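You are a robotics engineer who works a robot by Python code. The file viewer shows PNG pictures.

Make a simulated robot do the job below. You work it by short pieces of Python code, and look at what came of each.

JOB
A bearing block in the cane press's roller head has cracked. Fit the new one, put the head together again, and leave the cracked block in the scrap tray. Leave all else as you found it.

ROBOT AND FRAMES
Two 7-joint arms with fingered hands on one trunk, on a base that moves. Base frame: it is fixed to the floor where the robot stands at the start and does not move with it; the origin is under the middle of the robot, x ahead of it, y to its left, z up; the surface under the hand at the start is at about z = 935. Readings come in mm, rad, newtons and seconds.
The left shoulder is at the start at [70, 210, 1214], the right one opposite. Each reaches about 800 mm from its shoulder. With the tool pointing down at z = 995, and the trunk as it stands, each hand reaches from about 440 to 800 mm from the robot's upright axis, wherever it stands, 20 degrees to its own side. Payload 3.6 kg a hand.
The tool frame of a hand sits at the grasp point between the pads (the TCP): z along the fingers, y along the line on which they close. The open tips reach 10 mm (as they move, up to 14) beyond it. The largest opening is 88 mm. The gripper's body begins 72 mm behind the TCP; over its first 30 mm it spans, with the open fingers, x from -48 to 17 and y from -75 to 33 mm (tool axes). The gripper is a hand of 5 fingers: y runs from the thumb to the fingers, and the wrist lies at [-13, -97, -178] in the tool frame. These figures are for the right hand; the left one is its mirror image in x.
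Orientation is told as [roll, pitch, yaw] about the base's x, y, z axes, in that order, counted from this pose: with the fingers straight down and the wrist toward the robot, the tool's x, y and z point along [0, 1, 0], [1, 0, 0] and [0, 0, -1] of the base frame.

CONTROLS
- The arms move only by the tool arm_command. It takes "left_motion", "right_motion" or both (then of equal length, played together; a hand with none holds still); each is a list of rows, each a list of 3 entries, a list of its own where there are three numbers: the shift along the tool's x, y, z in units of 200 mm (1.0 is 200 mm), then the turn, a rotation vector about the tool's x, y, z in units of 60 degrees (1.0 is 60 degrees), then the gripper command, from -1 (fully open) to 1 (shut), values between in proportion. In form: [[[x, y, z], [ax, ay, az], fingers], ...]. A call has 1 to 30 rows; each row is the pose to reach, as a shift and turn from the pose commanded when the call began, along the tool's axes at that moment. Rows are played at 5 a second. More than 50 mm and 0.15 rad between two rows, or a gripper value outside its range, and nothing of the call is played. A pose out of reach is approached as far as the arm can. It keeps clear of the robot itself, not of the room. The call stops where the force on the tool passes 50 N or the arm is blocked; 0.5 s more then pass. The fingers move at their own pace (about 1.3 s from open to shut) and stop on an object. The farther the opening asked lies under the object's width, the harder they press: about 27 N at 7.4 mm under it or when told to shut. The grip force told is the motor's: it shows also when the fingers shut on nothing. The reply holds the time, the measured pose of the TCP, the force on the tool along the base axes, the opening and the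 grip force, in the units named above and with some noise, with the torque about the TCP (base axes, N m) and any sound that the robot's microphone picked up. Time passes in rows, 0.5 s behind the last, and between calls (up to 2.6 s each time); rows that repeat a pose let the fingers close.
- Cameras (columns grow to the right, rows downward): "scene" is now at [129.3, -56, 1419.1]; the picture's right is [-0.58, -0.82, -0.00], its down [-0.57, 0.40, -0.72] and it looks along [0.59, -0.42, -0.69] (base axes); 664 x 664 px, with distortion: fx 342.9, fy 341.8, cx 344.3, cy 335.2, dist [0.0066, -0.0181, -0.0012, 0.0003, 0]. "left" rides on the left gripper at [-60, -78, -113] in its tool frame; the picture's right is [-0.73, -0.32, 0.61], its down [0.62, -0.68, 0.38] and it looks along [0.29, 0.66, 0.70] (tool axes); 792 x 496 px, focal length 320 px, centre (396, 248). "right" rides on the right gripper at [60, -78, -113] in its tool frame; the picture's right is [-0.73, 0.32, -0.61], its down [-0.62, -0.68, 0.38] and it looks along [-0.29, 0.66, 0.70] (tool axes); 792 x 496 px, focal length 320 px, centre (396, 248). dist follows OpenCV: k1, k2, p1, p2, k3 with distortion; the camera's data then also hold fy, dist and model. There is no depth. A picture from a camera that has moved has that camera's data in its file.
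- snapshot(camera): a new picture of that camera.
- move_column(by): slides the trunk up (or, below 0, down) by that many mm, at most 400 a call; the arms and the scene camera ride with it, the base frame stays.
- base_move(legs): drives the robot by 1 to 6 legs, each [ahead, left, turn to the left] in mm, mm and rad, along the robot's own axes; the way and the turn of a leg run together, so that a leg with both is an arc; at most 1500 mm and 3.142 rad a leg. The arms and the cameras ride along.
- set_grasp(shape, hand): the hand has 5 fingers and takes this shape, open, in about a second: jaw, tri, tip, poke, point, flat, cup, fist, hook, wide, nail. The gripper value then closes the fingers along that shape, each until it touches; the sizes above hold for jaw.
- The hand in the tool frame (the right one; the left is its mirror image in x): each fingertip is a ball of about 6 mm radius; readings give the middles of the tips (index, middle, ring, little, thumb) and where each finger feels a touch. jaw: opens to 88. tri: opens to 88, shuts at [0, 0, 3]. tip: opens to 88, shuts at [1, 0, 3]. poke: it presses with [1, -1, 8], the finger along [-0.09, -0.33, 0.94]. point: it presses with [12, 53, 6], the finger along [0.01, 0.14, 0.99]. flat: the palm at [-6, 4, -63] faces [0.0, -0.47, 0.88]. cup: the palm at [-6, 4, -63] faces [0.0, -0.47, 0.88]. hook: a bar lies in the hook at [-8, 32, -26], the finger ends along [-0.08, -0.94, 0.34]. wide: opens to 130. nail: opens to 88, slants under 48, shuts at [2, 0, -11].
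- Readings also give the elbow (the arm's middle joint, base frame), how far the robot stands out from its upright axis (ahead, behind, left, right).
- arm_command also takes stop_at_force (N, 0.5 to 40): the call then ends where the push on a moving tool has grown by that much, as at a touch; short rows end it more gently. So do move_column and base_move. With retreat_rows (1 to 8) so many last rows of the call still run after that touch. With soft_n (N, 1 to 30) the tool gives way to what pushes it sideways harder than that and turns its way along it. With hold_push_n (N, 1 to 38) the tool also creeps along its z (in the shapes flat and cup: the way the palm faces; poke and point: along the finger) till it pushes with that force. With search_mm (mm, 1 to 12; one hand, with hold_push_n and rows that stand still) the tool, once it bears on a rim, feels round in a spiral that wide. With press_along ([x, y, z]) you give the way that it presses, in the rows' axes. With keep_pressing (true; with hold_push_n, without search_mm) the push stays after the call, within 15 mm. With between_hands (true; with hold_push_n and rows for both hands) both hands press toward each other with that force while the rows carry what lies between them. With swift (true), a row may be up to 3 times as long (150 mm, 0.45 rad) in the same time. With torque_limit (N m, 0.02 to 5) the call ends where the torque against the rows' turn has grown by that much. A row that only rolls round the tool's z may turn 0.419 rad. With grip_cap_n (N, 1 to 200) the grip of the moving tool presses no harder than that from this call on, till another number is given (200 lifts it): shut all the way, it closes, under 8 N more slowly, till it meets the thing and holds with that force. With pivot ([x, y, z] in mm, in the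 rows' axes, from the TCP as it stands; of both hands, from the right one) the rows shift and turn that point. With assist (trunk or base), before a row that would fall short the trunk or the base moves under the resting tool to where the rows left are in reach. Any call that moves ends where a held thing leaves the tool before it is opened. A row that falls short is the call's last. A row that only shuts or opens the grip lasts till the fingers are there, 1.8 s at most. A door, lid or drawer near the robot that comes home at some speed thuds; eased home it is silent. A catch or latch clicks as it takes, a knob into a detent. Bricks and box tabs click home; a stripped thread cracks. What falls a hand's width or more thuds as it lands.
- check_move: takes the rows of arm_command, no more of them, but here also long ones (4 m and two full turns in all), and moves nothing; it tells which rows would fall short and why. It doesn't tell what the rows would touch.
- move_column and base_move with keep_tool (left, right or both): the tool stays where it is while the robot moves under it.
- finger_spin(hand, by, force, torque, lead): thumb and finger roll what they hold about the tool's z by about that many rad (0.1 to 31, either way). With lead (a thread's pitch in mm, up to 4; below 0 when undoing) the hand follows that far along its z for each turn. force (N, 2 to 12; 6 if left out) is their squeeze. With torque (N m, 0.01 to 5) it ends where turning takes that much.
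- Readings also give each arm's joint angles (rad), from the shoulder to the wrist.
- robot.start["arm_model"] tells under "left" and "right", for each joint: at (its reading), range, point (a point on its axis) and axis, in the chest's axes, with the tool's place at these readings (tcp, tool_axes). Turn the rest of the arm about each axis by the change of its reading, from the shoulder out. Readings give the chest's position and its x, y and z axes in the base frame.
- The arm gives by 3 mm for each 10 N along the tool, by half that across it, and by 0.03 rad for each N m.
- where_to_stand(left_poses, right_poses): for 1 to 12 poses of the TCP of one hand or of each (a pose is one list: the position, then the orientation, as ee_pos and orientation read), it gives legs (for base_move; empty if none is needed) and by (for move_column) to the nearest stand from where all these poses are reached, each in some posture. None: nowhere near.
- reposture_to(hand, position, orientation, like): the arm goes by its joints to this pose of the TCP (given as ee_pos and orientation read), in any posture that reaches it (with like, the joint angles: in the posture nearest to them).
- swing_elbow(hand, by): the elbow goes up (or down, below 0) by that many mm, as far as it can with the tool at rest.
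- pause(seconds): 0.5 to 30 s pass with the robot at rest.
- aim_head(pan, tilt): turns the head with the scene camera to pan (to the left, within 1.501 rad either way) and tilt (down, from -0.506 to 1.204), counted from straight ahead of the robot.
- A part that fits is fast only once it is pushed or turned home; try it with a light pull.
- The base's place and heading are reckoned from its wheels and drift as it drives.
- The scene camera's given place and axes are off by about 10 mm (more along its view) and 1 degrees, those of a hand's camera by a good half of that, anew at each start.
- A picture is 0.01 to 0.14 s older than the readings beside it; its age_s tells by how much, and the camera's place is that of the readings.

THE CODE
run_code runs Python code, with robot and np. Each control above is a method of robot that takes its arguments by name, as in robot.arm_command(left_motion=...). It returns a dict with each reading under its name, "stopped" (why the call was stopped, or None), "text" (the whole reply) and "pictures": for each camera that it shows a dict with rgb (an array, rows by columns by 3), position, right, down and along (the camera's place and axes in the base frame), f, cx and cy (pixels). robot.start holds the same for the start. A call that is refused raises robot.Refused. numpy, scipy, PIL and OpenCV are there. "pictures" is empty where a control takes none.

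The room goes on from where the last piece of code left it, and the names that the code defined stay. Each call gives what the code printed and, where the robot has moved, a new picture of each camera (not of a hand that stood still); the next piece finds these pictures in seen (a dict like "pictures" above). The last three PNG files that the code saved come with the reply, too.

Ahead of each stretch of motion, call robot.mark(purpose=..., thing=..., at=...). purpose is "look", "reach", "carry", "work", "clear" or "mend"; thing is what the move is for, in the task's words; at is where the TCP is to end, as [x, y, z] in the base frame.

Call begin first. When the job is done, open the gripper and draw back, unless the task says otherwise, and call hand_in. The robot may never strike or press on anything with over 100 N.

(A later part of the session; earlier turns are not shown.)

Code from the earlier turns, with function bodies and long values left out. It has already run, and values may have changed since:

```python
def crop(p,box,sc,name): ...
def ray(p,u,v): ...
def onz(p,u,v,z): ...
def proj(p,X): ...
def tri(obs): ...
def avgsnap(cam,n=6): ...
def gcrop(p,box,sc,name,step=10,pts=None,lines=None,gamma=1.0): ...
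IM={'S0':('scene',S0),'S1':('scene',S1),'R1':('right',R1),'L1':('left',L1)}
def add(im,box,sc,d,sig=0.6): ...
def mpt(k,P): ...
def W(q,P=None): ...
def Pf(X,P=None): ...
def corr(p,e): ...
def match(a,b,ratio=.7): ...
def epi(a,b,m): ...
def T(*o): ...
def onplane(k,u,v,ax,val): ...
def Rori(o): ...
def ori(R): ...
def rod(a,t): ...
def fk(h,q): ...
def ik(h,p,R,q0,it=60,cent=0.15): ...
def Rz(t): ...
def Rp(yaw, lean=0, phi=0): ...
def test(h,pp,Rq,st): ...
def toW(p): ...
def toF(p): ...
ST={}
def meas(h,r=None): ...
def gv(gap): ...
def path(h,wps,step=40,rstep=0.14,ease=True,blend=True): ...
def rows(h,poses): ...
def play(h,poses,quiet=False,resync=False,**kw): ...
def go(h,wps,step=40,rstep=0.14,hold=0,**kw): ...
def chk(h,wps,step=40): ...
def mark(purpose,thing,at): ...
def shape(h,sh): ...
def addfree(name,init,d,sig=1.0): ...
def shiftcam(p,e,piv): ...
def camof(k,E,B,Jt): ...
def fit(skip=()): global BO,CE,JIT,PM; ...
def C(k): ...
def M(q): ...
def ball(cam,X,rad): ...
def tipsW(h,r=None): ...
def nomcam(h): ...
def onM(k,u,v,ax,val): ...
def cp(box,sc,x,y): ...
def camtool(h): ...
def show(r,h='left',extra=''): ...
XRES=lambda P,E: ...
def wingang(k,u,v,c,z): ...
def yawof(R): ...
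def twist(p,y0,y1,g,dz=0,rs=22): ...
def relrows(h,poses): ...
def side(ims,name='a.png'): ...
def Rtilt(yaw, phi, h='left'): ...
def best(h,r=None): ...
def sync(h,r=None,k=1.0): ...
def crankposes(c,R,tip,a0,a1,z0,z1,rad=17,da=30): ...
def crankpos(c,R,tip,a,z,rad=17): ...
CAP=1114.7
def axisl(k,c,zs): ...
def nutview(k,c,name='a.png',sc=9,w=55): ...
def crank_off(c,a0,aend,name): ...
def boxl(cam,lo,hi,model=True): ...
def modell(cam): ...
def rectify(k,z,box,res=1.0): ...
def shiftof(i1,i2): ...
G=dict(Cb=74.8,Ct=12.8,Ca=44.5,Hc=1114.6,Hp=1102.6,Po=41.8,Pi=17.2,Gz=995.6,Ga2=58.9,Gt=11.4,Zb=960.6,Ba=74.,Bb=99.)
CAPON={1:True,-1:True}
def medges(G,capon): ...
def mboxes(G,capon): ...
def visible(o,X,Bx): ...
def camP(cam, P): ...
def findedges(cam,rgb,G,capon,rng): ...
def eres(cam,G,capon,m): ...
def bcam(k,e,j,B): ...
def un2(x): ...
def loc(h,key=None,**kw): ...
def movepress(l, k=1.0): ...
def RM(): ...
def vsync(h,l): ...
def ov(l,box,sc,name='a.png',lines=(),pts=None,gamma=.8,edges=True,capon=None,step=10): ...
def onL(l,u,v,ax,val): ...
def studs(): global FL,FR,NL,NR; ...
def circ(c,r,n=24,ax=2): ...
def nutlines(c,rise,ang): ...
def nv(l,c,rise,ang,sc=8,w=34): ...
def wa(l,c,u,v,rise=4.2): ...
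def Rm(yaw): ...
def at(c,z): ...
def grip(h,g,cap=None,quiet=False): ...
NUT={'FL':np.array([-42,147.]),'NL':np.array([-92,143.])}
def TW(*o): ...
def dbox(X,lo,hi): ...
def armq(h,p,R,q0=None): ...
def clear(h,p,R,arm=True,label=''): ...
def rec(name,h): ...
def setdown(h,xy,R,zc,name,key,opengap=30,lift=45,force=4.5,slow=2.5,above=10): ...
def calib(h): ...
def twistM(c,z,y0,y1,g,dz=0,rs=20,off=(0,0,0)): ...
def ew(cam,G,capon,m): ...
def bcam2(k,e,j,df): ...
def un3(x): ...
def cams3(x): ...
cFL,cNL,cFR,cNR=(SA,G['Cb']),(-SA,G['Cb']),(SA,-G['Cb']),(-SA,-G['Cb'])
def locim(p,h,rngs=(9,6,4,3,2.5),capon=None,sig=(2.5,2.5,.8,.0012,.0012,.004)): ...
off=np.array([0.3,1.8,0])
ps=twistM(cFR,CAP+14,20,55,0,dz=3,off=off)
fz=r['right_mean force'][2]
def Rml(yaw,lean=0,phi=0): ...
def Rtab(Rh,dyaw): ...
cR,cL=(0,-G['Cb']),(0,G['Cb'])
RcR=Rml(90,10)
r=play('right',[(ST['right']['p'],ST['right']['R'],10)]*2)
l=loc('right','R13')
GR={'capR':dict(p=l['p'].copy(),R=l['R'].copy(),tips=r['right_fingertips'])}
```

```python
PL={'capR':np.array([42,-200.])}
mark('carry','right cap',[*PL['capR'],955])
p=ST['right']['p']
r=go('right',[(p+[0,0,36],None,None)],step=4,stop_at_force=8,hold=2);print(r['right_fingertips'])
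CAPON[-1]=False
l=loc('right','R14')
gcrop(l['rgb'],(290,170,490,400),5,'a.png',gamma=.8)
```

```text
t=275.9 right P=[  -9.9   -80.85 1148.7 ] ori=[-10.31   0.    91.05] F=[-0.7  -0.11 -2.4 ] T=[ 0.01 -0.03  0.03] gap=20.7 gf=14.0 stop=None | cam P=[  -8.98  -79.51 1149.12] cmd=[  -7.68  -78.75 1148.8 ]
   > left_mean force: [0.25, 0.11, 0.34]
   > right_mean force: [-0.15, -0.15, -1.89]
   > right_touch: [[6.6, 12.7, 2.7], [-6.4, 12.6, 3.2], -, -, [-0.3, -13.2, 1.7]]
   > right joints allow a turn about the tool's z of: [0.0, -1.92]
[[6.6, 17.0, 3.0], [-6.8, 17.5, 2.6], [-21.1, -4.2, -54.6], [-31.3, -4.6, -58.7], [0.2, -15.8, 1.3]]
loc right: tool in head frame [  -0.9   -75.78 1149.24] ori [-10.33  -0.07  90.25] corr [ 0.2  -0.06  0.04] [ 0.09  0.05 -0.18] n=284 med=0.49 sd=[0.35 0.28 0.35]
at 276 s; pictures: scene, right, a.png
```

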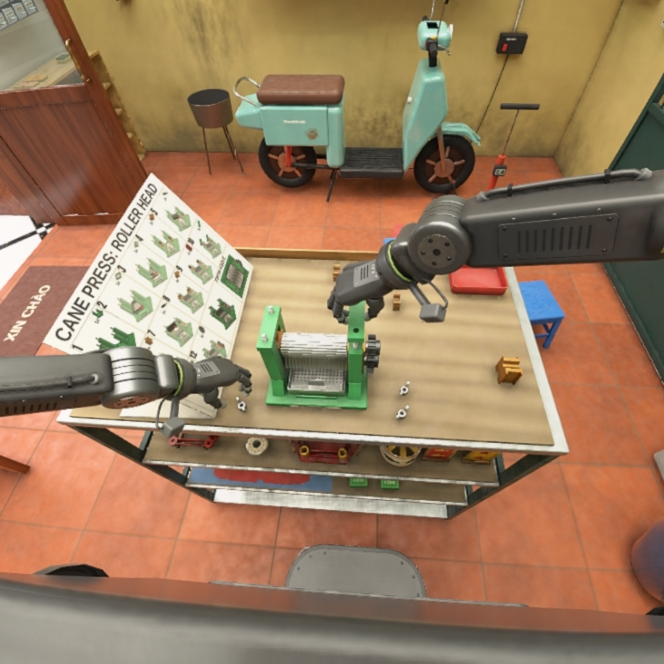

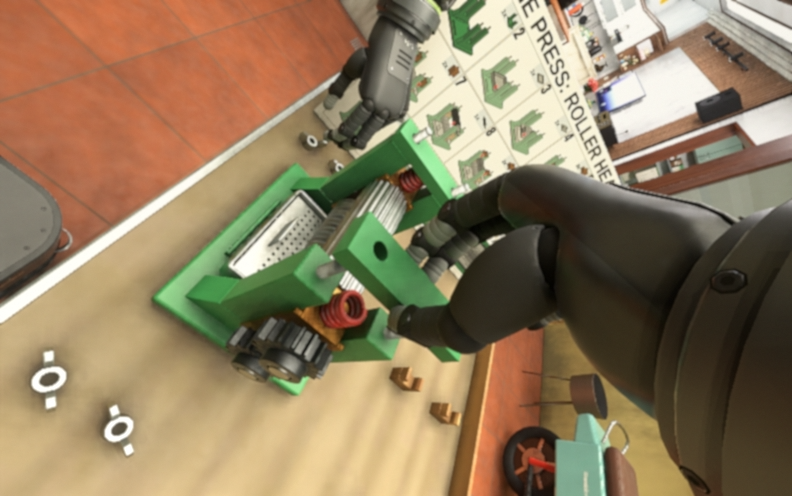

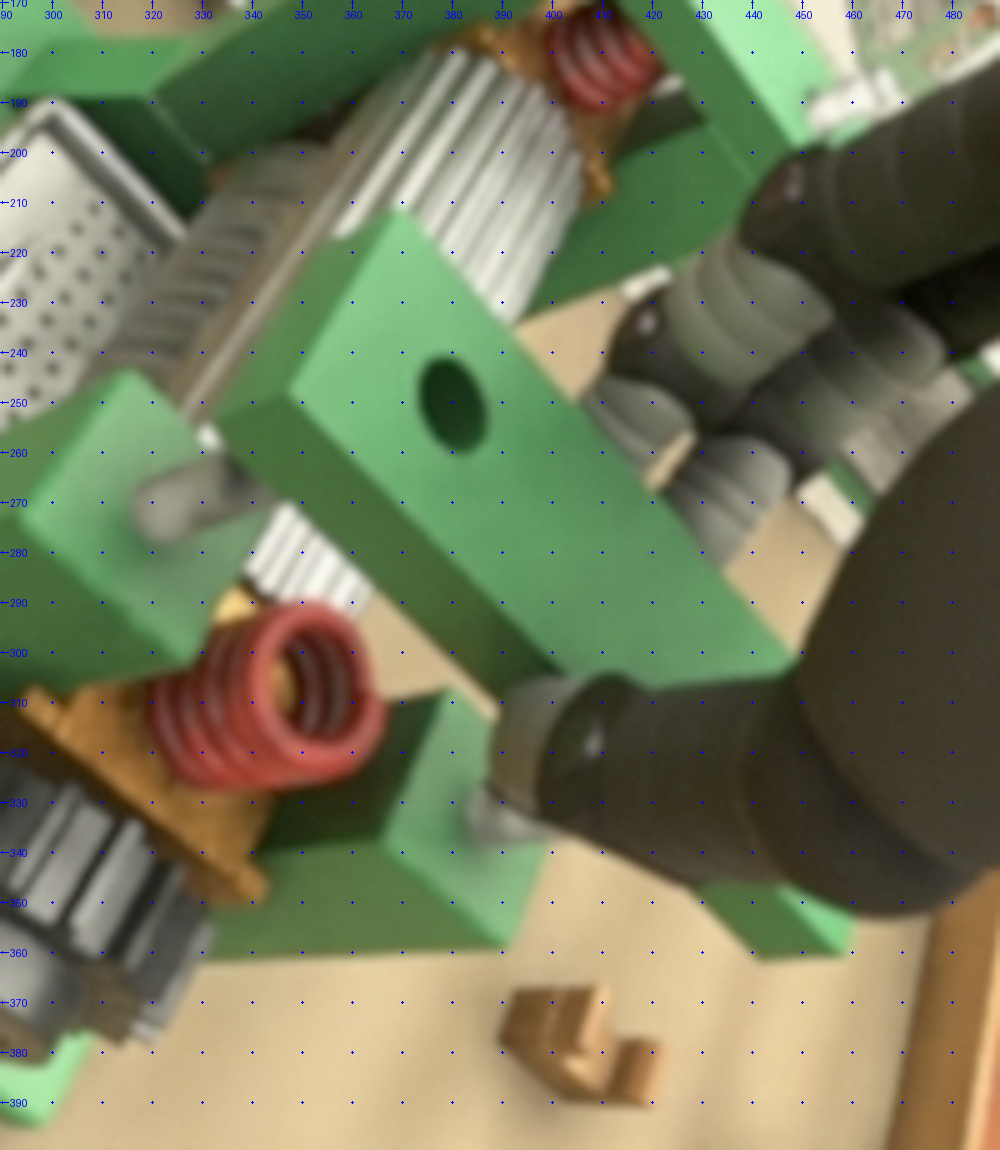

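```python
Rt=Rtab(RcR,-15);clear('right',(*PL['capR'],955),Rt);clear('right',(*PL['capR'],1020),Rt)
p=ST['right']['p']
r=go('right',[(p+[3,-15,4],None,None),((PL['capR'][0]-4,PL['capR'][1]+8,1135),Rt,None),((*PL['capR'],1080),Rt,None),((*PL['capR'],965),Rt,None)],step=40)
r=setdown('right',PL['capR'],Rt,955,'right cap','capR',opengap=42)
IM['R15']=('right',avgsnap('right',1))
RcL=Rml(-90,10)
mark('reach','left cap',at(cL,1113))
sync('left')
r=go('left',[((-88,145,1150),Rp(-55,3),42),(at(cL,1150),RcL,44)],step=45)
l=loc('left','L40');vsync('left',l)
r=go('left',[(at(cL,1113),RcL,44)],step=8,stop_at_force=6)
l=loc('left','L41')
```

```text
sheet 354(#11) head 35(#11) table 35(#6) ikerr 0.0 margin 0.72 elbow [-178. -460. 1290.]
 sheet 367(#11) head 35(#11) table 100(#6) ikerr 0.0 margin 0.71 elbow [-178. -482. 1328.]
t=278.4 right P=[  42.01 -201.86  966.  ] ori=[-9.85 -0.52 75.92] F=[-0.07 -0.13 -1.9 ] T=[-0.01 -0.03 -0.05] gap=20.6 gf=13.2 stop=None | cam P=[  43.4  -200.97  965.17] cmd=[  42. -200.  965.]
   > right_touch: [[6.9, 12.8, 2.7], [-7.6, 13.1, 2.9], -, -, [-0.2, -13.0, 2.2]]
   > right joints allow a turn about the tool's z of: [0.0, -1.745]
t=280.6 right P=[  42.7  -200.38  955.7 ] ori=[-9.85 -0.57 75.92] F=[-0.19 -0.06  0.4 ] T=[ 0.02  0.01 -0.01] gap=20.6 gf=13.3 stop=stopped in row 8 (right hand): the force on the tool changed by as much as was asked; the commanded pose now lies on the row's line, as far along as the tool got | cam P=[  43.15 -199.51  955.11] cmd=[  42.93 -199.94  955.41]
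   > right_touch: [[7.7, 12.1, 4.7], [-8.1, 13.1, 2.5], -, -, [0.2, -12.9, 1.6]]
   > right joints allow a turn about the tool's z of: [0.0, -1.571]
   > stopped in row 8 (right hand): the force on the tool changed by as much as was asked; the commanded pose now lies on the row's line, as far along as the tool got
t=286.9 left P=[  -9.88   71.34 1151.  ] ori=[ 10.14  -0.17 -89.37] F=[0.08 1.07 0.  ] T=[ 0.03 -0.01 -0.01] gap=42.7 gf=0.2 stop=None | cam P=[  -8.68   70.27 1149.7 ] cmd=[  -9.12   71.   1150.  ]
   > left joints allow a turn about the tool's z of: [2.443, -0.349]
loc left: tool in head frame [  -0.5    75.29 1149.79] ori [ 10.17  -0.14 -89.77] corr [-0.97  1.05  0.13] [0.03 0.   0.03] n=357 med=0.26 sd=[0.29 0.26 0.32]
t=288.9 left P=[  -8.73   70.02 1113.3 ] ori=[  9.91   0.23 -89.89] F=[ 0.82 -0.27 -0.2 ] T=[ 0.02 -0.03  0.03] gap=42.7 gf=0.1 stop=None | cam P=[  -8.66   70.47 1113.3 ] cmd=[  -9.12   71.   1113.  ]
   > left joints allow a turn about the tool's z of: [2.618, -0.349]
loc left: tool in head frame [   0.95   74.39 1113.39] ori [  9.83   0.29 -90.23] corr [ 0.37 -0.06  0.08] [ 0.02 -0.03  0.05] n=325 med=0.27 sd=[0.26 0.23 0.28]
at 289 s; pictures: scene, right, left
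```

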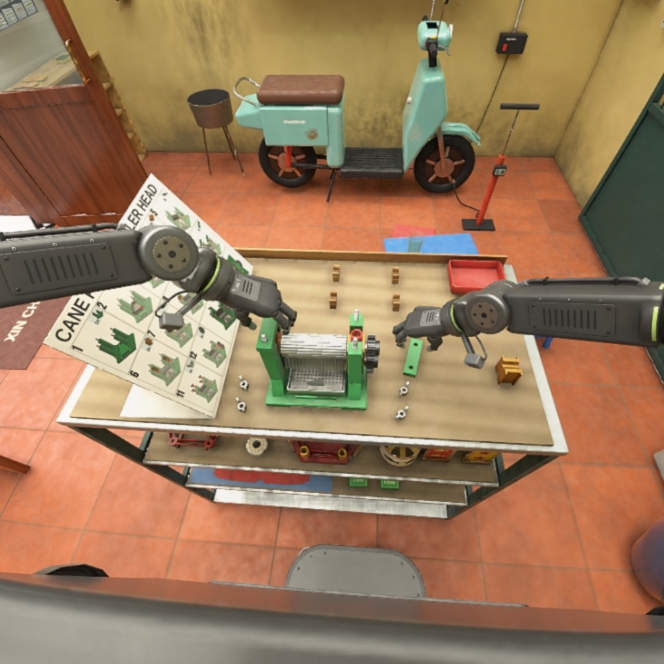

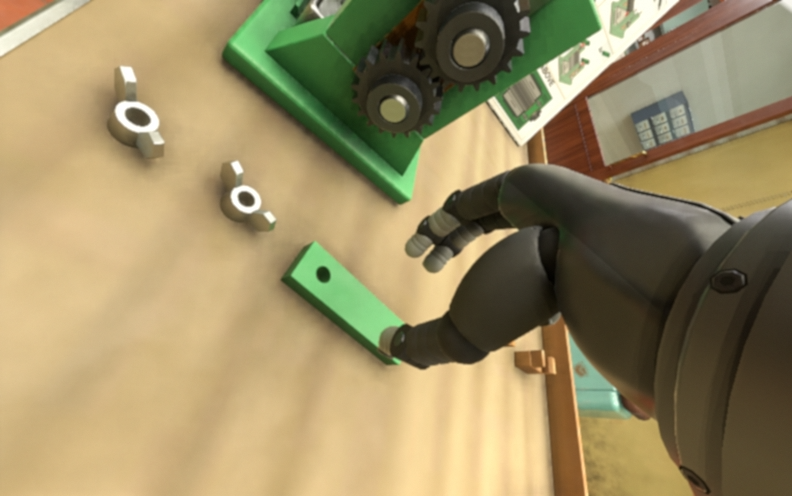

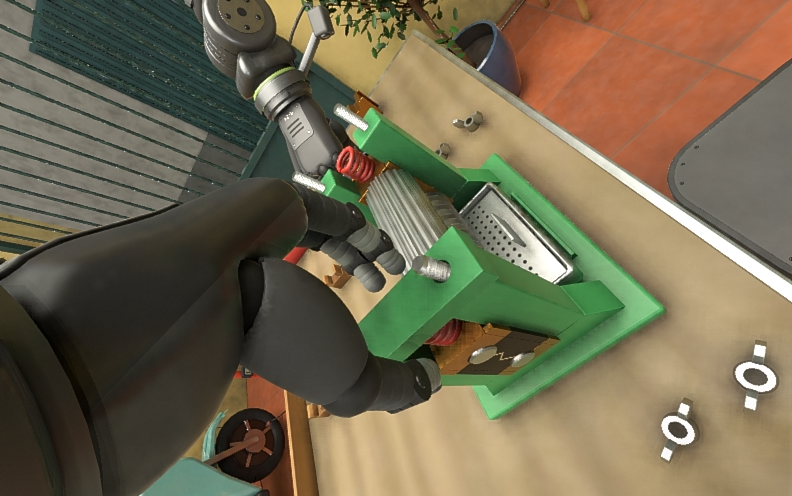

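```python
PL['capL']=np.array([30,140.]);Rt=Rtab(RcL,28)
clear('left',(*PL['capL'],954),Rt);clear('left',(*PL['capL'],1060),Rt)
r=grip('left',10,14)
l=loc('left','L42');GR['capL']=dict(p=l['p'].copy(),R=l['R'].copy(),tips=r['left_fingertips'])
mark('carry','left cap',[*PL['capL'],954])
p=ST['left']['p']
r=go('left',[(p+[0,0,36],None,None)],step=4,stop_at_force=8);print(r['left_fingertips'])
CAPON[1]=False
l=loc('left','L43')
```

```text
sheet 11(#14) head 7(#11) table 34(#6) ikerr 0.0 margin 0.77 elbow [-235.  339. 1303.]
 sheet 54(#14) head 7(#11) table 140(#6) ikerr 0.0 margin 0.74 elbow [-252.  368. 1358.]
t=290.4 left P=[  -8.92   69.96 1113.  ] ori=[  9.91   0.23 -89.89] F=[ 0.06 -0.19 -0.5 ] T=[0.01 0.01 0.01] gap=18.5 gf=13.7 stop=None | cam P=[  -8.89   70.49 1113.1 ] cmd=[  -9.12   71.   1113.  ]
   > left_mean force: [-0.02, -0.04, 0.18]
   > left_touch: [[-7.4, 12.9, 4.3], [7.3, 11.5, 3.5], -, -, [0.1, -14.5, 2.0]]
   > right_mean force: [-0.25, 0.03, 0.01]
   > left joints allow a turn about the tool's z of: [2.618, -0.349]
[[-7.4, 15.1, 3.5], [6.2, 16.8, 3.0], [21.1, -6.0, -50.3], [30.8, -6.4, -55.2], [-0.1, -17.6, 2.1]]
loc left: tool in head frame [   0.82   74.06 1113.08] ori [  9.81   0.29 -90.23] corr [ 0.49 -0.44 -0.01] [ 0.05 -0.04  0.03] n=324 med=0.30 sd=[0.29 0.24 0.29]
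t=292.8 left P=[  -8.59   68.91 1149.7 ] ori=[  9.91   0.23 -89.89] F=[ 0.61  0.4  -2.1 ] T=[ 0.01  0.04 -0.01] gap=18.3 gf=13.9 stop=None | cam P=[  -8.12   69.8  1149.61] cmd=[  -9.12   71.   1149.  ]
   > left_touch: [[-8.3, 12.6, 4.2], [6.0, 11.8, 4.1], -, -, [-0.3, -13.4, 1.9]]
   > left joints allow a turn about the tool's z of: [2.443, -0.349]
[[-8.1, 16.2, 3.6], [6.9, 16.1, 4.0], [21.2, -4.5, -54.7], [29.9, -6.1, -59.0], [-0.1, -17.6, 2.1]]
loc left: tool in head frame [   0.39   74.5  1148.6 ] ori [  9.92   0.19 -90.27] corr [-0.6   0.91 -1.06] [-0.05  0.01  0.01] n=352 med=0.29 sd=[0.31 0.26 0.31]
at 293 s; pictures: scene, left
```

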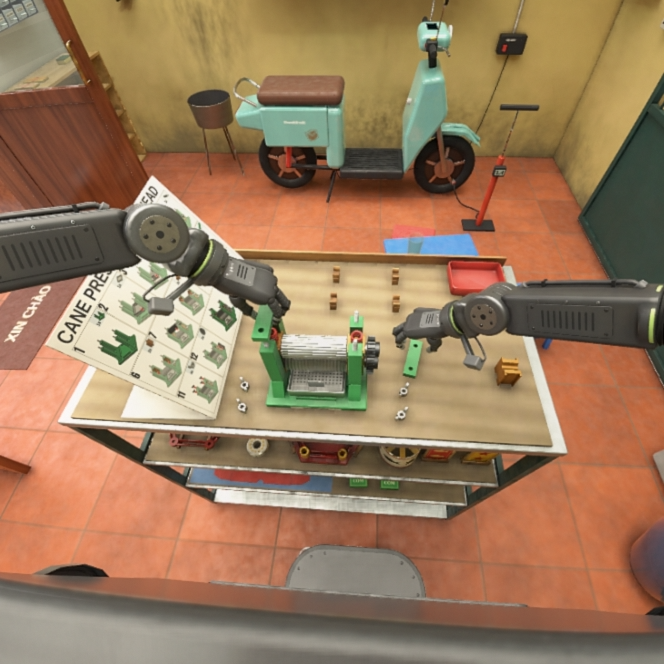

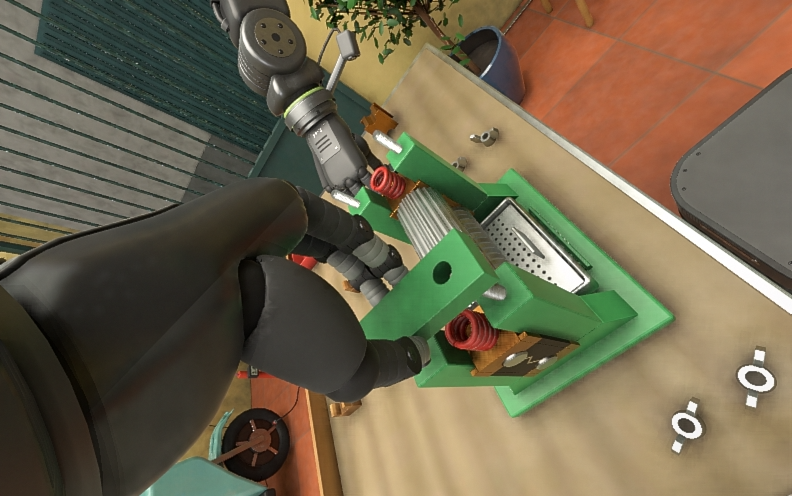

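```python
lsp=l
PL['capL']=np.array([32,141.]);Rt=Rtab(RcL,37)
clear('left',(*PL['capL'],954),Rt);clear('left',(*PL['capL'],1060),Rt)
p=ST['left']['p']
r=go('left',[(p+[3,12,4],None,None),((PL['capL'][0],PL['capL'][1]+4,1140),Rt,None),((PL['capL'][0],PL['capL'][1]+4,1080),Rt,None),((*PL['capL'],965),Rt,None)],step=40)
r=setdown('left',PL['capL'],Rt,954,'left cap','capL',opengap=40)
IM['L44']=('left',avgsnap('left',1))
ov(lsp,(430,295,530,395),10,'a.png',lines=[circ([0,G['Cb'],1102],10),circ([0,G['Cb'],1081],10)],edges=True)
```

```text
sheet 18(#14) head 10(#11) table 34(#6) ikerr 0.0 margin 0.70 elbow [-233.  337. 1310.]
 sheet 60(#14) head 10(#11) table 140(#6) ikerr 0.0 margin 0.71 elbow [-252.  367. 1363.]
t=296.7 left P=[ 33.46 138.29 964.9 ] ori=[  9.8    0.17 -52.88] F=[ 0.57  0.18 -1.5 ] T=[-0.01  0.01 -0.01] gap=18.2 gf=14.4 stop=None | cam P=[ 31.77 139.08 965.21] cmd=[ 32. 141. 965.]
   > left_touch: [[-7.7, 11.9, 3.6], [6.8, 11.7, 3.7], -, -, [0.5, -14.1, 2.1]]
   > left joints allow a turn about the tool's z of: [0.0, 0.0]
t=298.7 left P=[ 33.41 138.8  956.1 ] ori=[  9.8    0.17 -52.88] F=[ 0.35 -0.1  -2.6 ] T=[-0.02 -0.01  0.02] gap=18.4 gf=13.6 stop=stopped in row 7 (left hand): the force on the tool changed by as much as was asked; the commanded pose now lies on the row's line, as far along as the tool got | cam P=[ 33.1  139.15 956.96] cmd=[ 33.25 138.98 956.53]
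   > left_touch: [[-7.1, 11.8, 3.2], [7.0, 10.6, 3.6], -, -, [-0.7, -14.1, 3.6]]
   > left joints allow a turn about the tool's z of: [0.0, 0.0]
   > stopped in row 7 (left hand): the force on the tool changed by as much as was asked; the commanded pose now lies on the row's line, as far along as the tool got
at 302 s; pictures: scene, left, a.png
```

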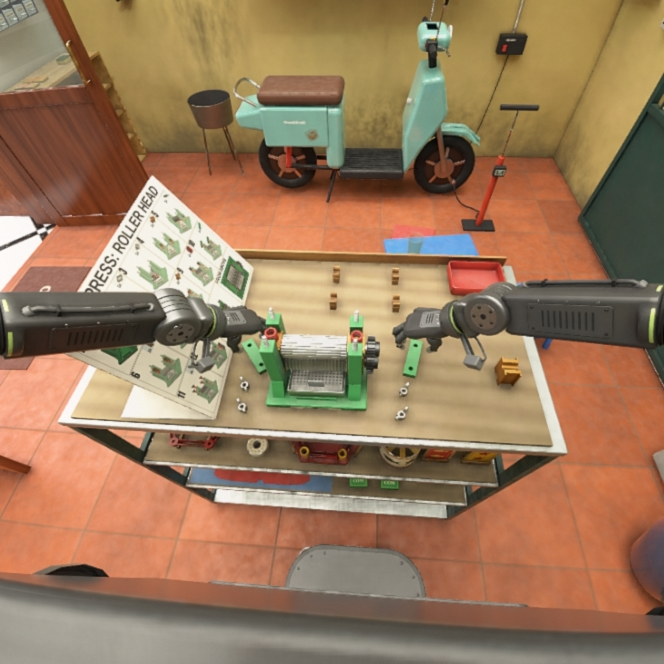

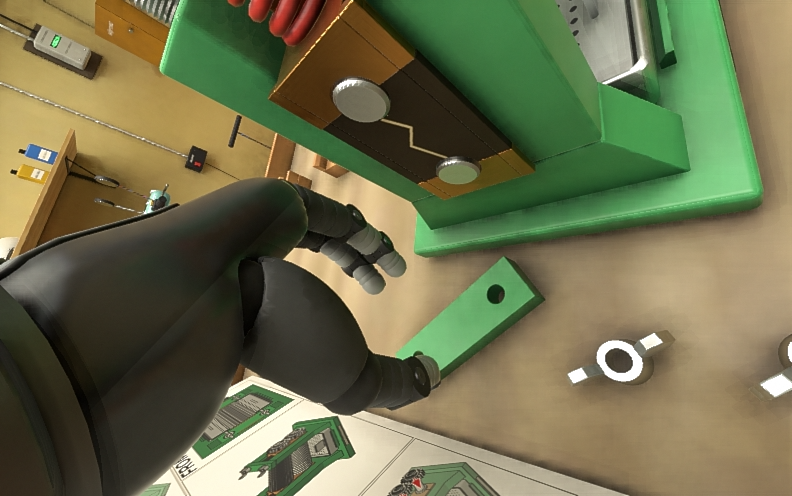

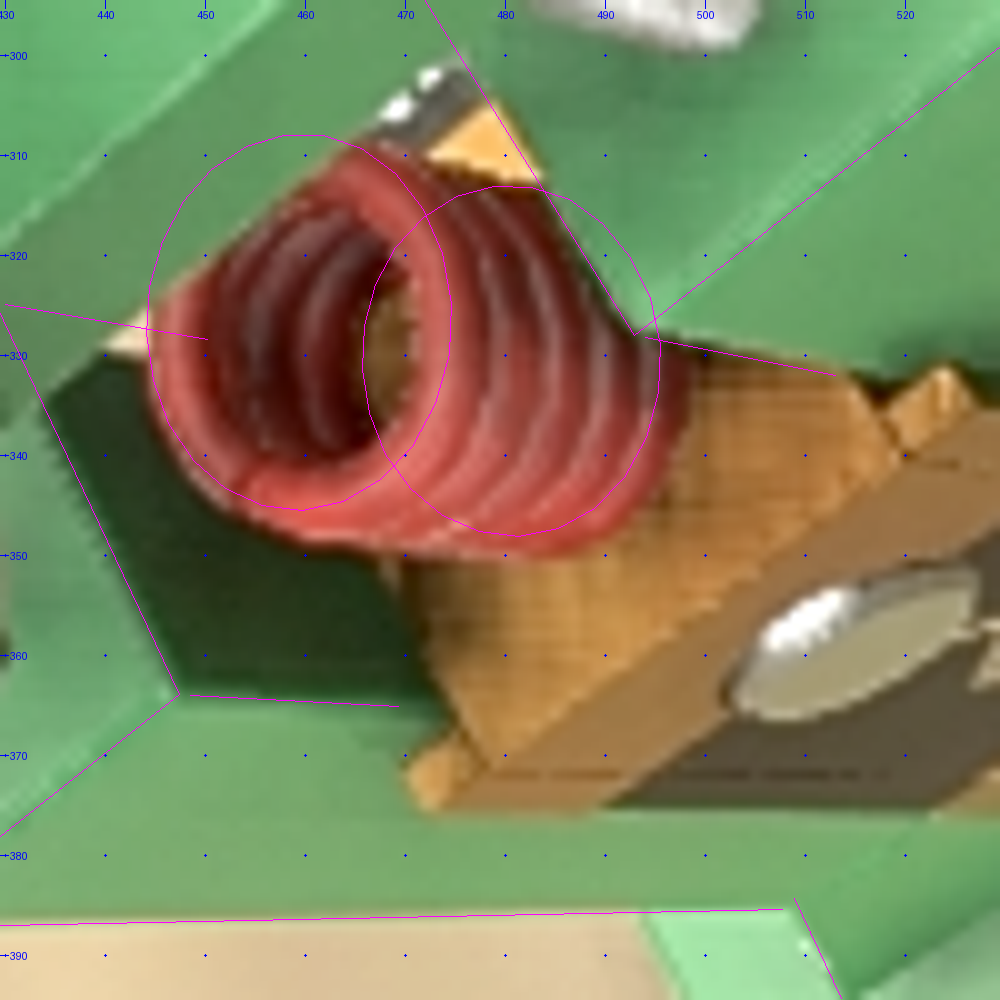

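```python
l44=locim(IM['L44'][1],'left');print(l44['p'],l44['x'],l44['n'],l44['med'])
ov(l44,(250,0,560,210),4,'a.png',gamma=.6)
l34=locim(IM['L34'][1],'left',capon={1:True,-1:True});print(l34['x'],l34['n'],l34['med'])
ov(l34,(100,0,380,180),4,'b.png',gamma=.6,capon={1:True,-1:True})
```

```text
[ 41.83 143.25 997.73] [-0.27 -0.24 -0.93 -0.    0.    0.  ] 99 0.5171847438553173
[-0.58 -0.27  0.89 -0.   -0.    0.  ] 84 0.22363573477748958
at 302 s; pictures: a.png, b.png
```

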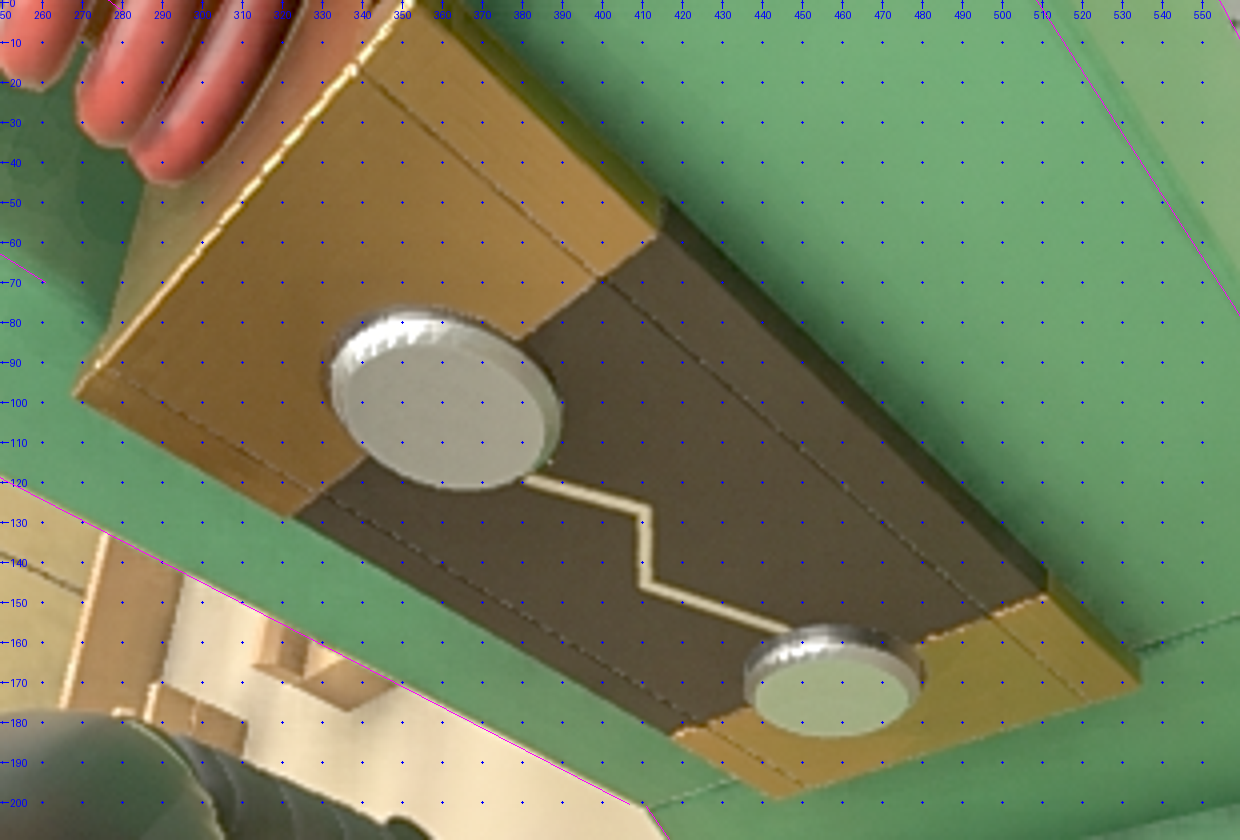

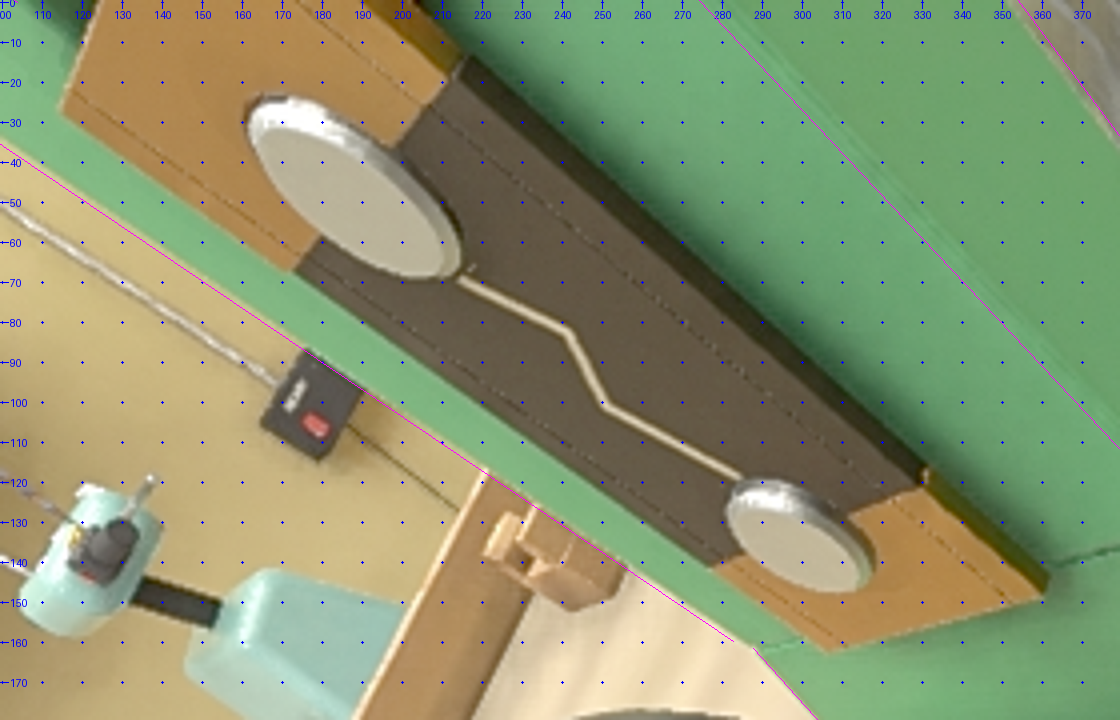

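```python
B1=((250,0),4);B2=((100,0),4)
pts=dict(topF=((72,395),(62,112)),midTF=((292,518),(294,268)),midTN=((660,232),(452,77)),midBF=((672,735),(710,568)),midBN=((1046,594),(922,487)),lowF=((780,799),(830,652)),lowN=((1141,687),(1045,595)),shU=((447,415),(353,195)),shL=((833,695),(797,543)))
for k,(a,b) in pts.items():
    X,e=tri([(l44['cam'],*cp(*B1,*a)),(l34['cam'],*cp(*B2,*b))]);print(k,X,e,onL(l44,*cp(*B1,*a),1,91.3 if k[:2]!='sh' else 93))
print('seam',onL(l44,*cp(*B1,603,277),1,91.3),onL(l44,*cp(*B1,324,495),1,91.3))
print('shaft rim',onL(l44,*cp(*B1,520,340),1,91.3),onL(l44,*cp(*B1,368,458),1,91.3))
print('flange back',onL(l44,*cp(*B1,665,198),0,-21.3))
l12=locim(IM['L4'][1],'left',capon={1:True,-1:True},sig=(5,5,.8,.0012,.0012,.02));print(l12['x'],l12['med'])
B=((550,0),4)
for nm,xy in dict(tbF=(236,466),tbN=(522,620),midN=(513,707)).items(): print(nm,onL(l12,*cp(*B,*xy),1,-58.4))
print('roller end',[onL(l12,*cp(*B,*xy),1,-56.5) for xy in [(270,508),(400,565),(470,637),(508,735)]])
```

```text
topF [  22.58   90.19 1077.1 ] [0.07 0.07] [  20.97   91.3  1077.53]
midTF [  21.48   90.25 1059.08] [0.25 0.25] [  20.42   91.3  1059.49]
midTN [ -20.22   90.38 1059.21] [0.06 0.06] [ -20.92   91.3  1059.84]
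midBF [  20.84   90.51 1013.55] [0.02 0.02] [  19.74   91.3  1014.64]
midBN [ -20.55   90.28 1013.46] [0. 0.] [ -21.26   91.3  1014.82]
lowF [ 20.46  90.67 995.83] [0.16 0.16] [ 19.84  91.3  996.58]
lowN [-20.49  90.27 995.73] [0.11 0.11] [-21.11  91.3  997.19]
shU [  -0.25   92.22 1059.35] [0.16 0.16] [  -0.88   93.   1059.69]
shL [   0.05   92.52 1013.83] [0.27 0.27] [  -0.11   93.   1014.06]
seam [ -16.1    91.3  1059.76] [  15.75   91.3  1059.41]
shaft rim [  -8.39   91.3  1059.78] [   9.27   91.3  1059.65]
flange back [ -21.3    89.29 1060.09]
[ 0.18 -5.34 -0.36  0.   -0.    0.01] 0.6258975236977352
tbF [  18.61  -58.4  1080.98]
tbN [ -22.62  -58.4  1081.93]
midN [ -21.82  -58.4  1063.53]
roller end [array([  10.74,  -56.5 , 1080.07]), array([  -9.12,  -56.5 , 1083.51]), array([ -18.25,  -56.5 , 1077.18]), array([ -23.29,  -56.5 , 1061.18])]
at 302 s; pictures: none, as the robot has not moved
```

```python
RsL=Rml(-90,30);RsR=Rml(90,30)
def atR(c,z,R,off=(0,0,3)): return at(c,z)-R@np.array(off,float)
mark('reach','left spring',atR(cL,1094,RsL))
wp=[((30,146,1150),Rtab(Rml(-90,20),20),40),(atR(cL,1146,RsL),RsL,38)];chk('left',wp)
r=go('left',wp,step=45)
l=loc('left','L45');vsync('left',l)
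r=go('left',[(atR(cL,1094,RsL),RsL,36)],step=8,stop_at_force=5);print(r['left_fingertips'])
l=loc('left','L46')
ov(l,(320,230,500,410),6,'a.png',lines=[circ([0,G['Cb'],1101],10.5)],edges=False)
```

```text
every row is in reach
left fingertips at the last pose, as now bent (base frame): [[517.0, -135.0, 1141.0], [529.0, -139.0, 1149.0], [526.0, -104.0, 1198.0], [531.0, -104.0, 1208.0], [538.0, -86.0, 1145.0]]
t=304.4 left P=[ -12.57   70.91 1148.8 ] ori=[ 30.19  -0.46 -89.55] F=[0.17 0.47 0.7 ] T=[-0.04  0.01  0.01] gap=38.7 gf=0.1 stop=None | cam P=[ -13.15   71.96 1150.06] cmd=[ -10.62   70.98 1148.6 ]
   > left joints allow a turn about the tool's z of: [3.316, 0.0]
loc left: tool in head frame [  -3.82   76.37 1149.  ] ori [ 30.22  -0.32 -89.92] corr [ 0.28  0.65 -1.09] [-0.04  0.01 -0.05] n=372 med=0.29 sd=[0.33 0.24 0.26]
t=307.2 left P=[ -10.23   69.13 1096.2 ] ori=[ 30.08   0.23 -89.43] F=[-0.35  0.1  -0.2 ] T=[-0.01 -0.01 -0.01] gap=35.8 gf=0.0 stop=None | cam P=[ -10.8    70.58 1094.88] cmd=[ -10.62   70.98 1096.6 ]
   > left joints allow a turn about the tool's z of: [3.142, 0.0]
[[-6.8, 23.6, 4.3], [8.3, 24.1, 2.8], [20.8, -5.4, -46.7], [29.5, -6.5, -51.4], [0.0, -24.4, 2.8]]
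loc left: tool in head frame [  -1.02   74.67 1095.75] ori [ 30.1    0.17 -89.9 ] corr [0.7  0.29 0.84] [-0.03  0.01 -0.03] n=310 med=0.35 sd=[0.29 0.24 0.22]
at 307 s; pictures: scene, left, a.png
```

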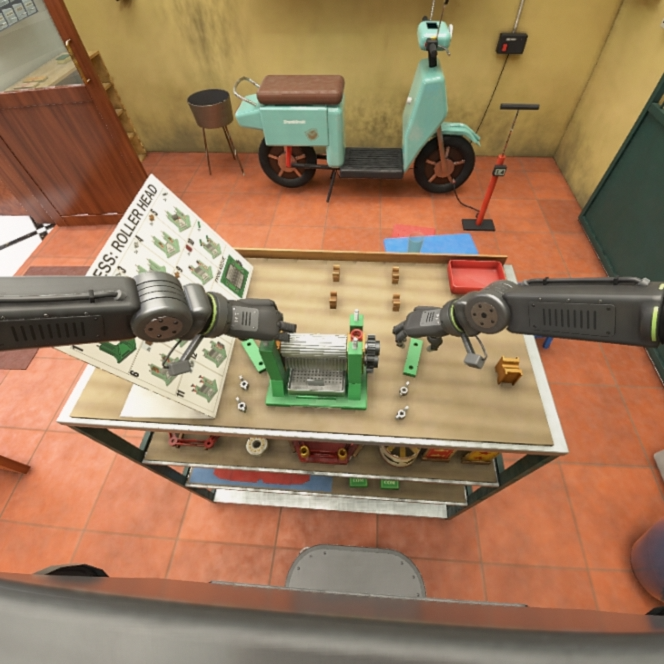

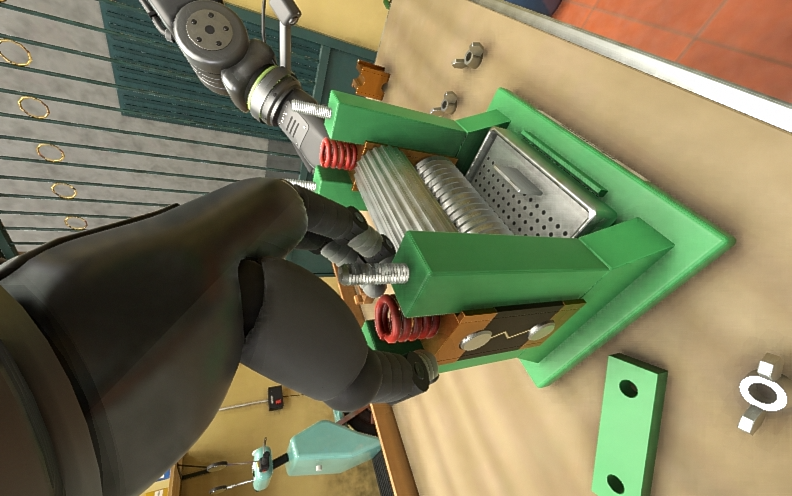

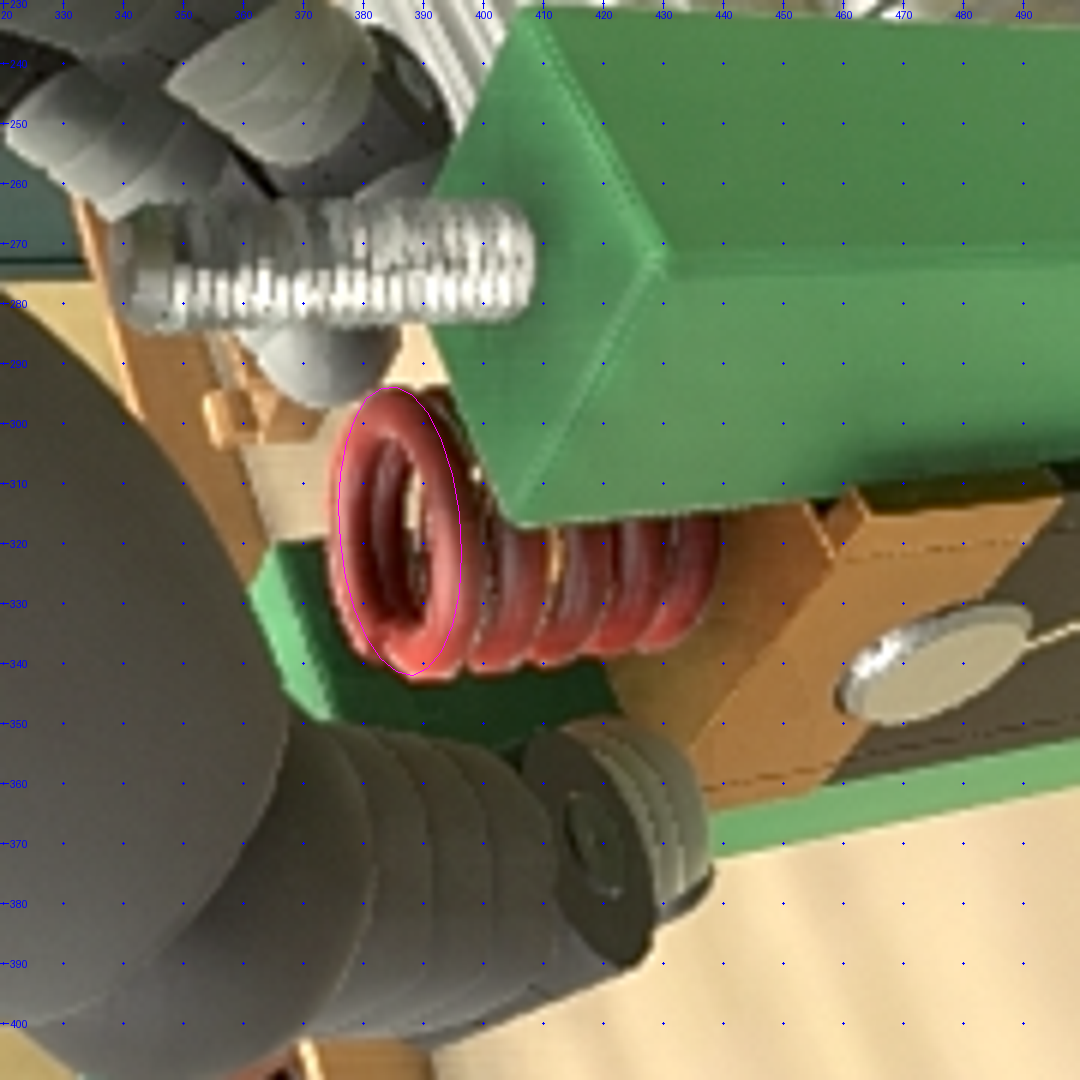

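```python
PL['sprL']=np.array([108,150.])
r=grip('left',6,10)
l=loc('left','L47');GR['sprL']=dict(p=l['p'].copy(),R=l['R'].copy(),tips=r['left_fingertips'])
mark('carry','left spring',[*PL['sprL'],964])
p=ST['left']['p']
r=go('left',[(p+[0,0,20],None,None)],step=4,stop_at_force=7,quiet=True);print(r['stopped'])
if not r['stopped']: r=go('left',[(p+[0,0,62],None,None)],step=15);print(r['left_fingertips'])
l=loc('left','L48')
ov(l,(350,260,530,410),6,'a.png',lines=[circ([0,G['Cb'],1077.2],6.5),circ([0,G['Cb'],1089],6.5)],edges=False)
```

```text
t=308.6 left P=[ -10.42   69.07 1096.2 ] ori=[ 30.08   0.23 -89.55] F=[-0.14  0.79  1.2 ] T=[0.03 0.02 0.02] gap=15.4 gf=7.2 stop=None | cam P=[ -10.92   70.54 1094.95] cmd=[ -10.62   70.98 1096.6 ]
   > left_mean force: [-0.12, -0.08, 0.36]
   > left_touch: [[-6.5, 9.0, 5.6], [5.2, 9.5, 1.7], -, -, [0.1, -10.6, 3.9]]
   > right_mean force: [0.08, -0.02, 0.01]
   > left joints allow a turn about the tool's z of: [3.142, 0.0]
[[-7.5, 13.2, 3.4], [7.4, 13.5, 3.1], [20.6, -5.9, -51.0], [29.5, -6.3, -56.2], [-0.2, -15.2, 2.3]]
loc left: tool in head frame [  -1.14   74.59 1095.78] ori [ 30.11   0.2  -89.91] corr [0.71 0.23 0.82] [-0.02  0.01 -0.02] n=324 med=0.48 sd=[0.29 0.24 0.22]
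None
t=311.5 left P=[ -10.98   69.52 1158.1 ] ori=[ 30.08   0.23 -89.43] F=[-1.05 -0.33  0.3 ] T=[0.01 0.   0.  ] gap=14.7 gf=7.2 stop=None | cam P=[ -10.45   70.38 1157.77] cmd=[ -10.62   70.98 1158.6 ]
   > left_touch: [[-6.7, 9.2, 4.6], [5.9, 10.4, 2.3], -, -, [0.4, -11.4, 2.3]]
   > left joints allow a turn about the tool's z of: [3.316, 0.0]
[[-7.5, 13.2, 3.4], [8.4, 12.6, 3.4], [20.7, -3.5, -55.0], [30.8, -5.5, -59.9], [-0.5, -14.4, 1.8]]
loc left: tool in head frame [  -0.99   75.36 1157.17] ori [ 30.08   0.12 -89.93] corr [ 0.37  1.17 -0.65] [-0.03 -0.   -0.02] n=370 med=0.33 sd=[0.32 0.25 0.26]
at 311 s; pictures: scene, left, a.png
```

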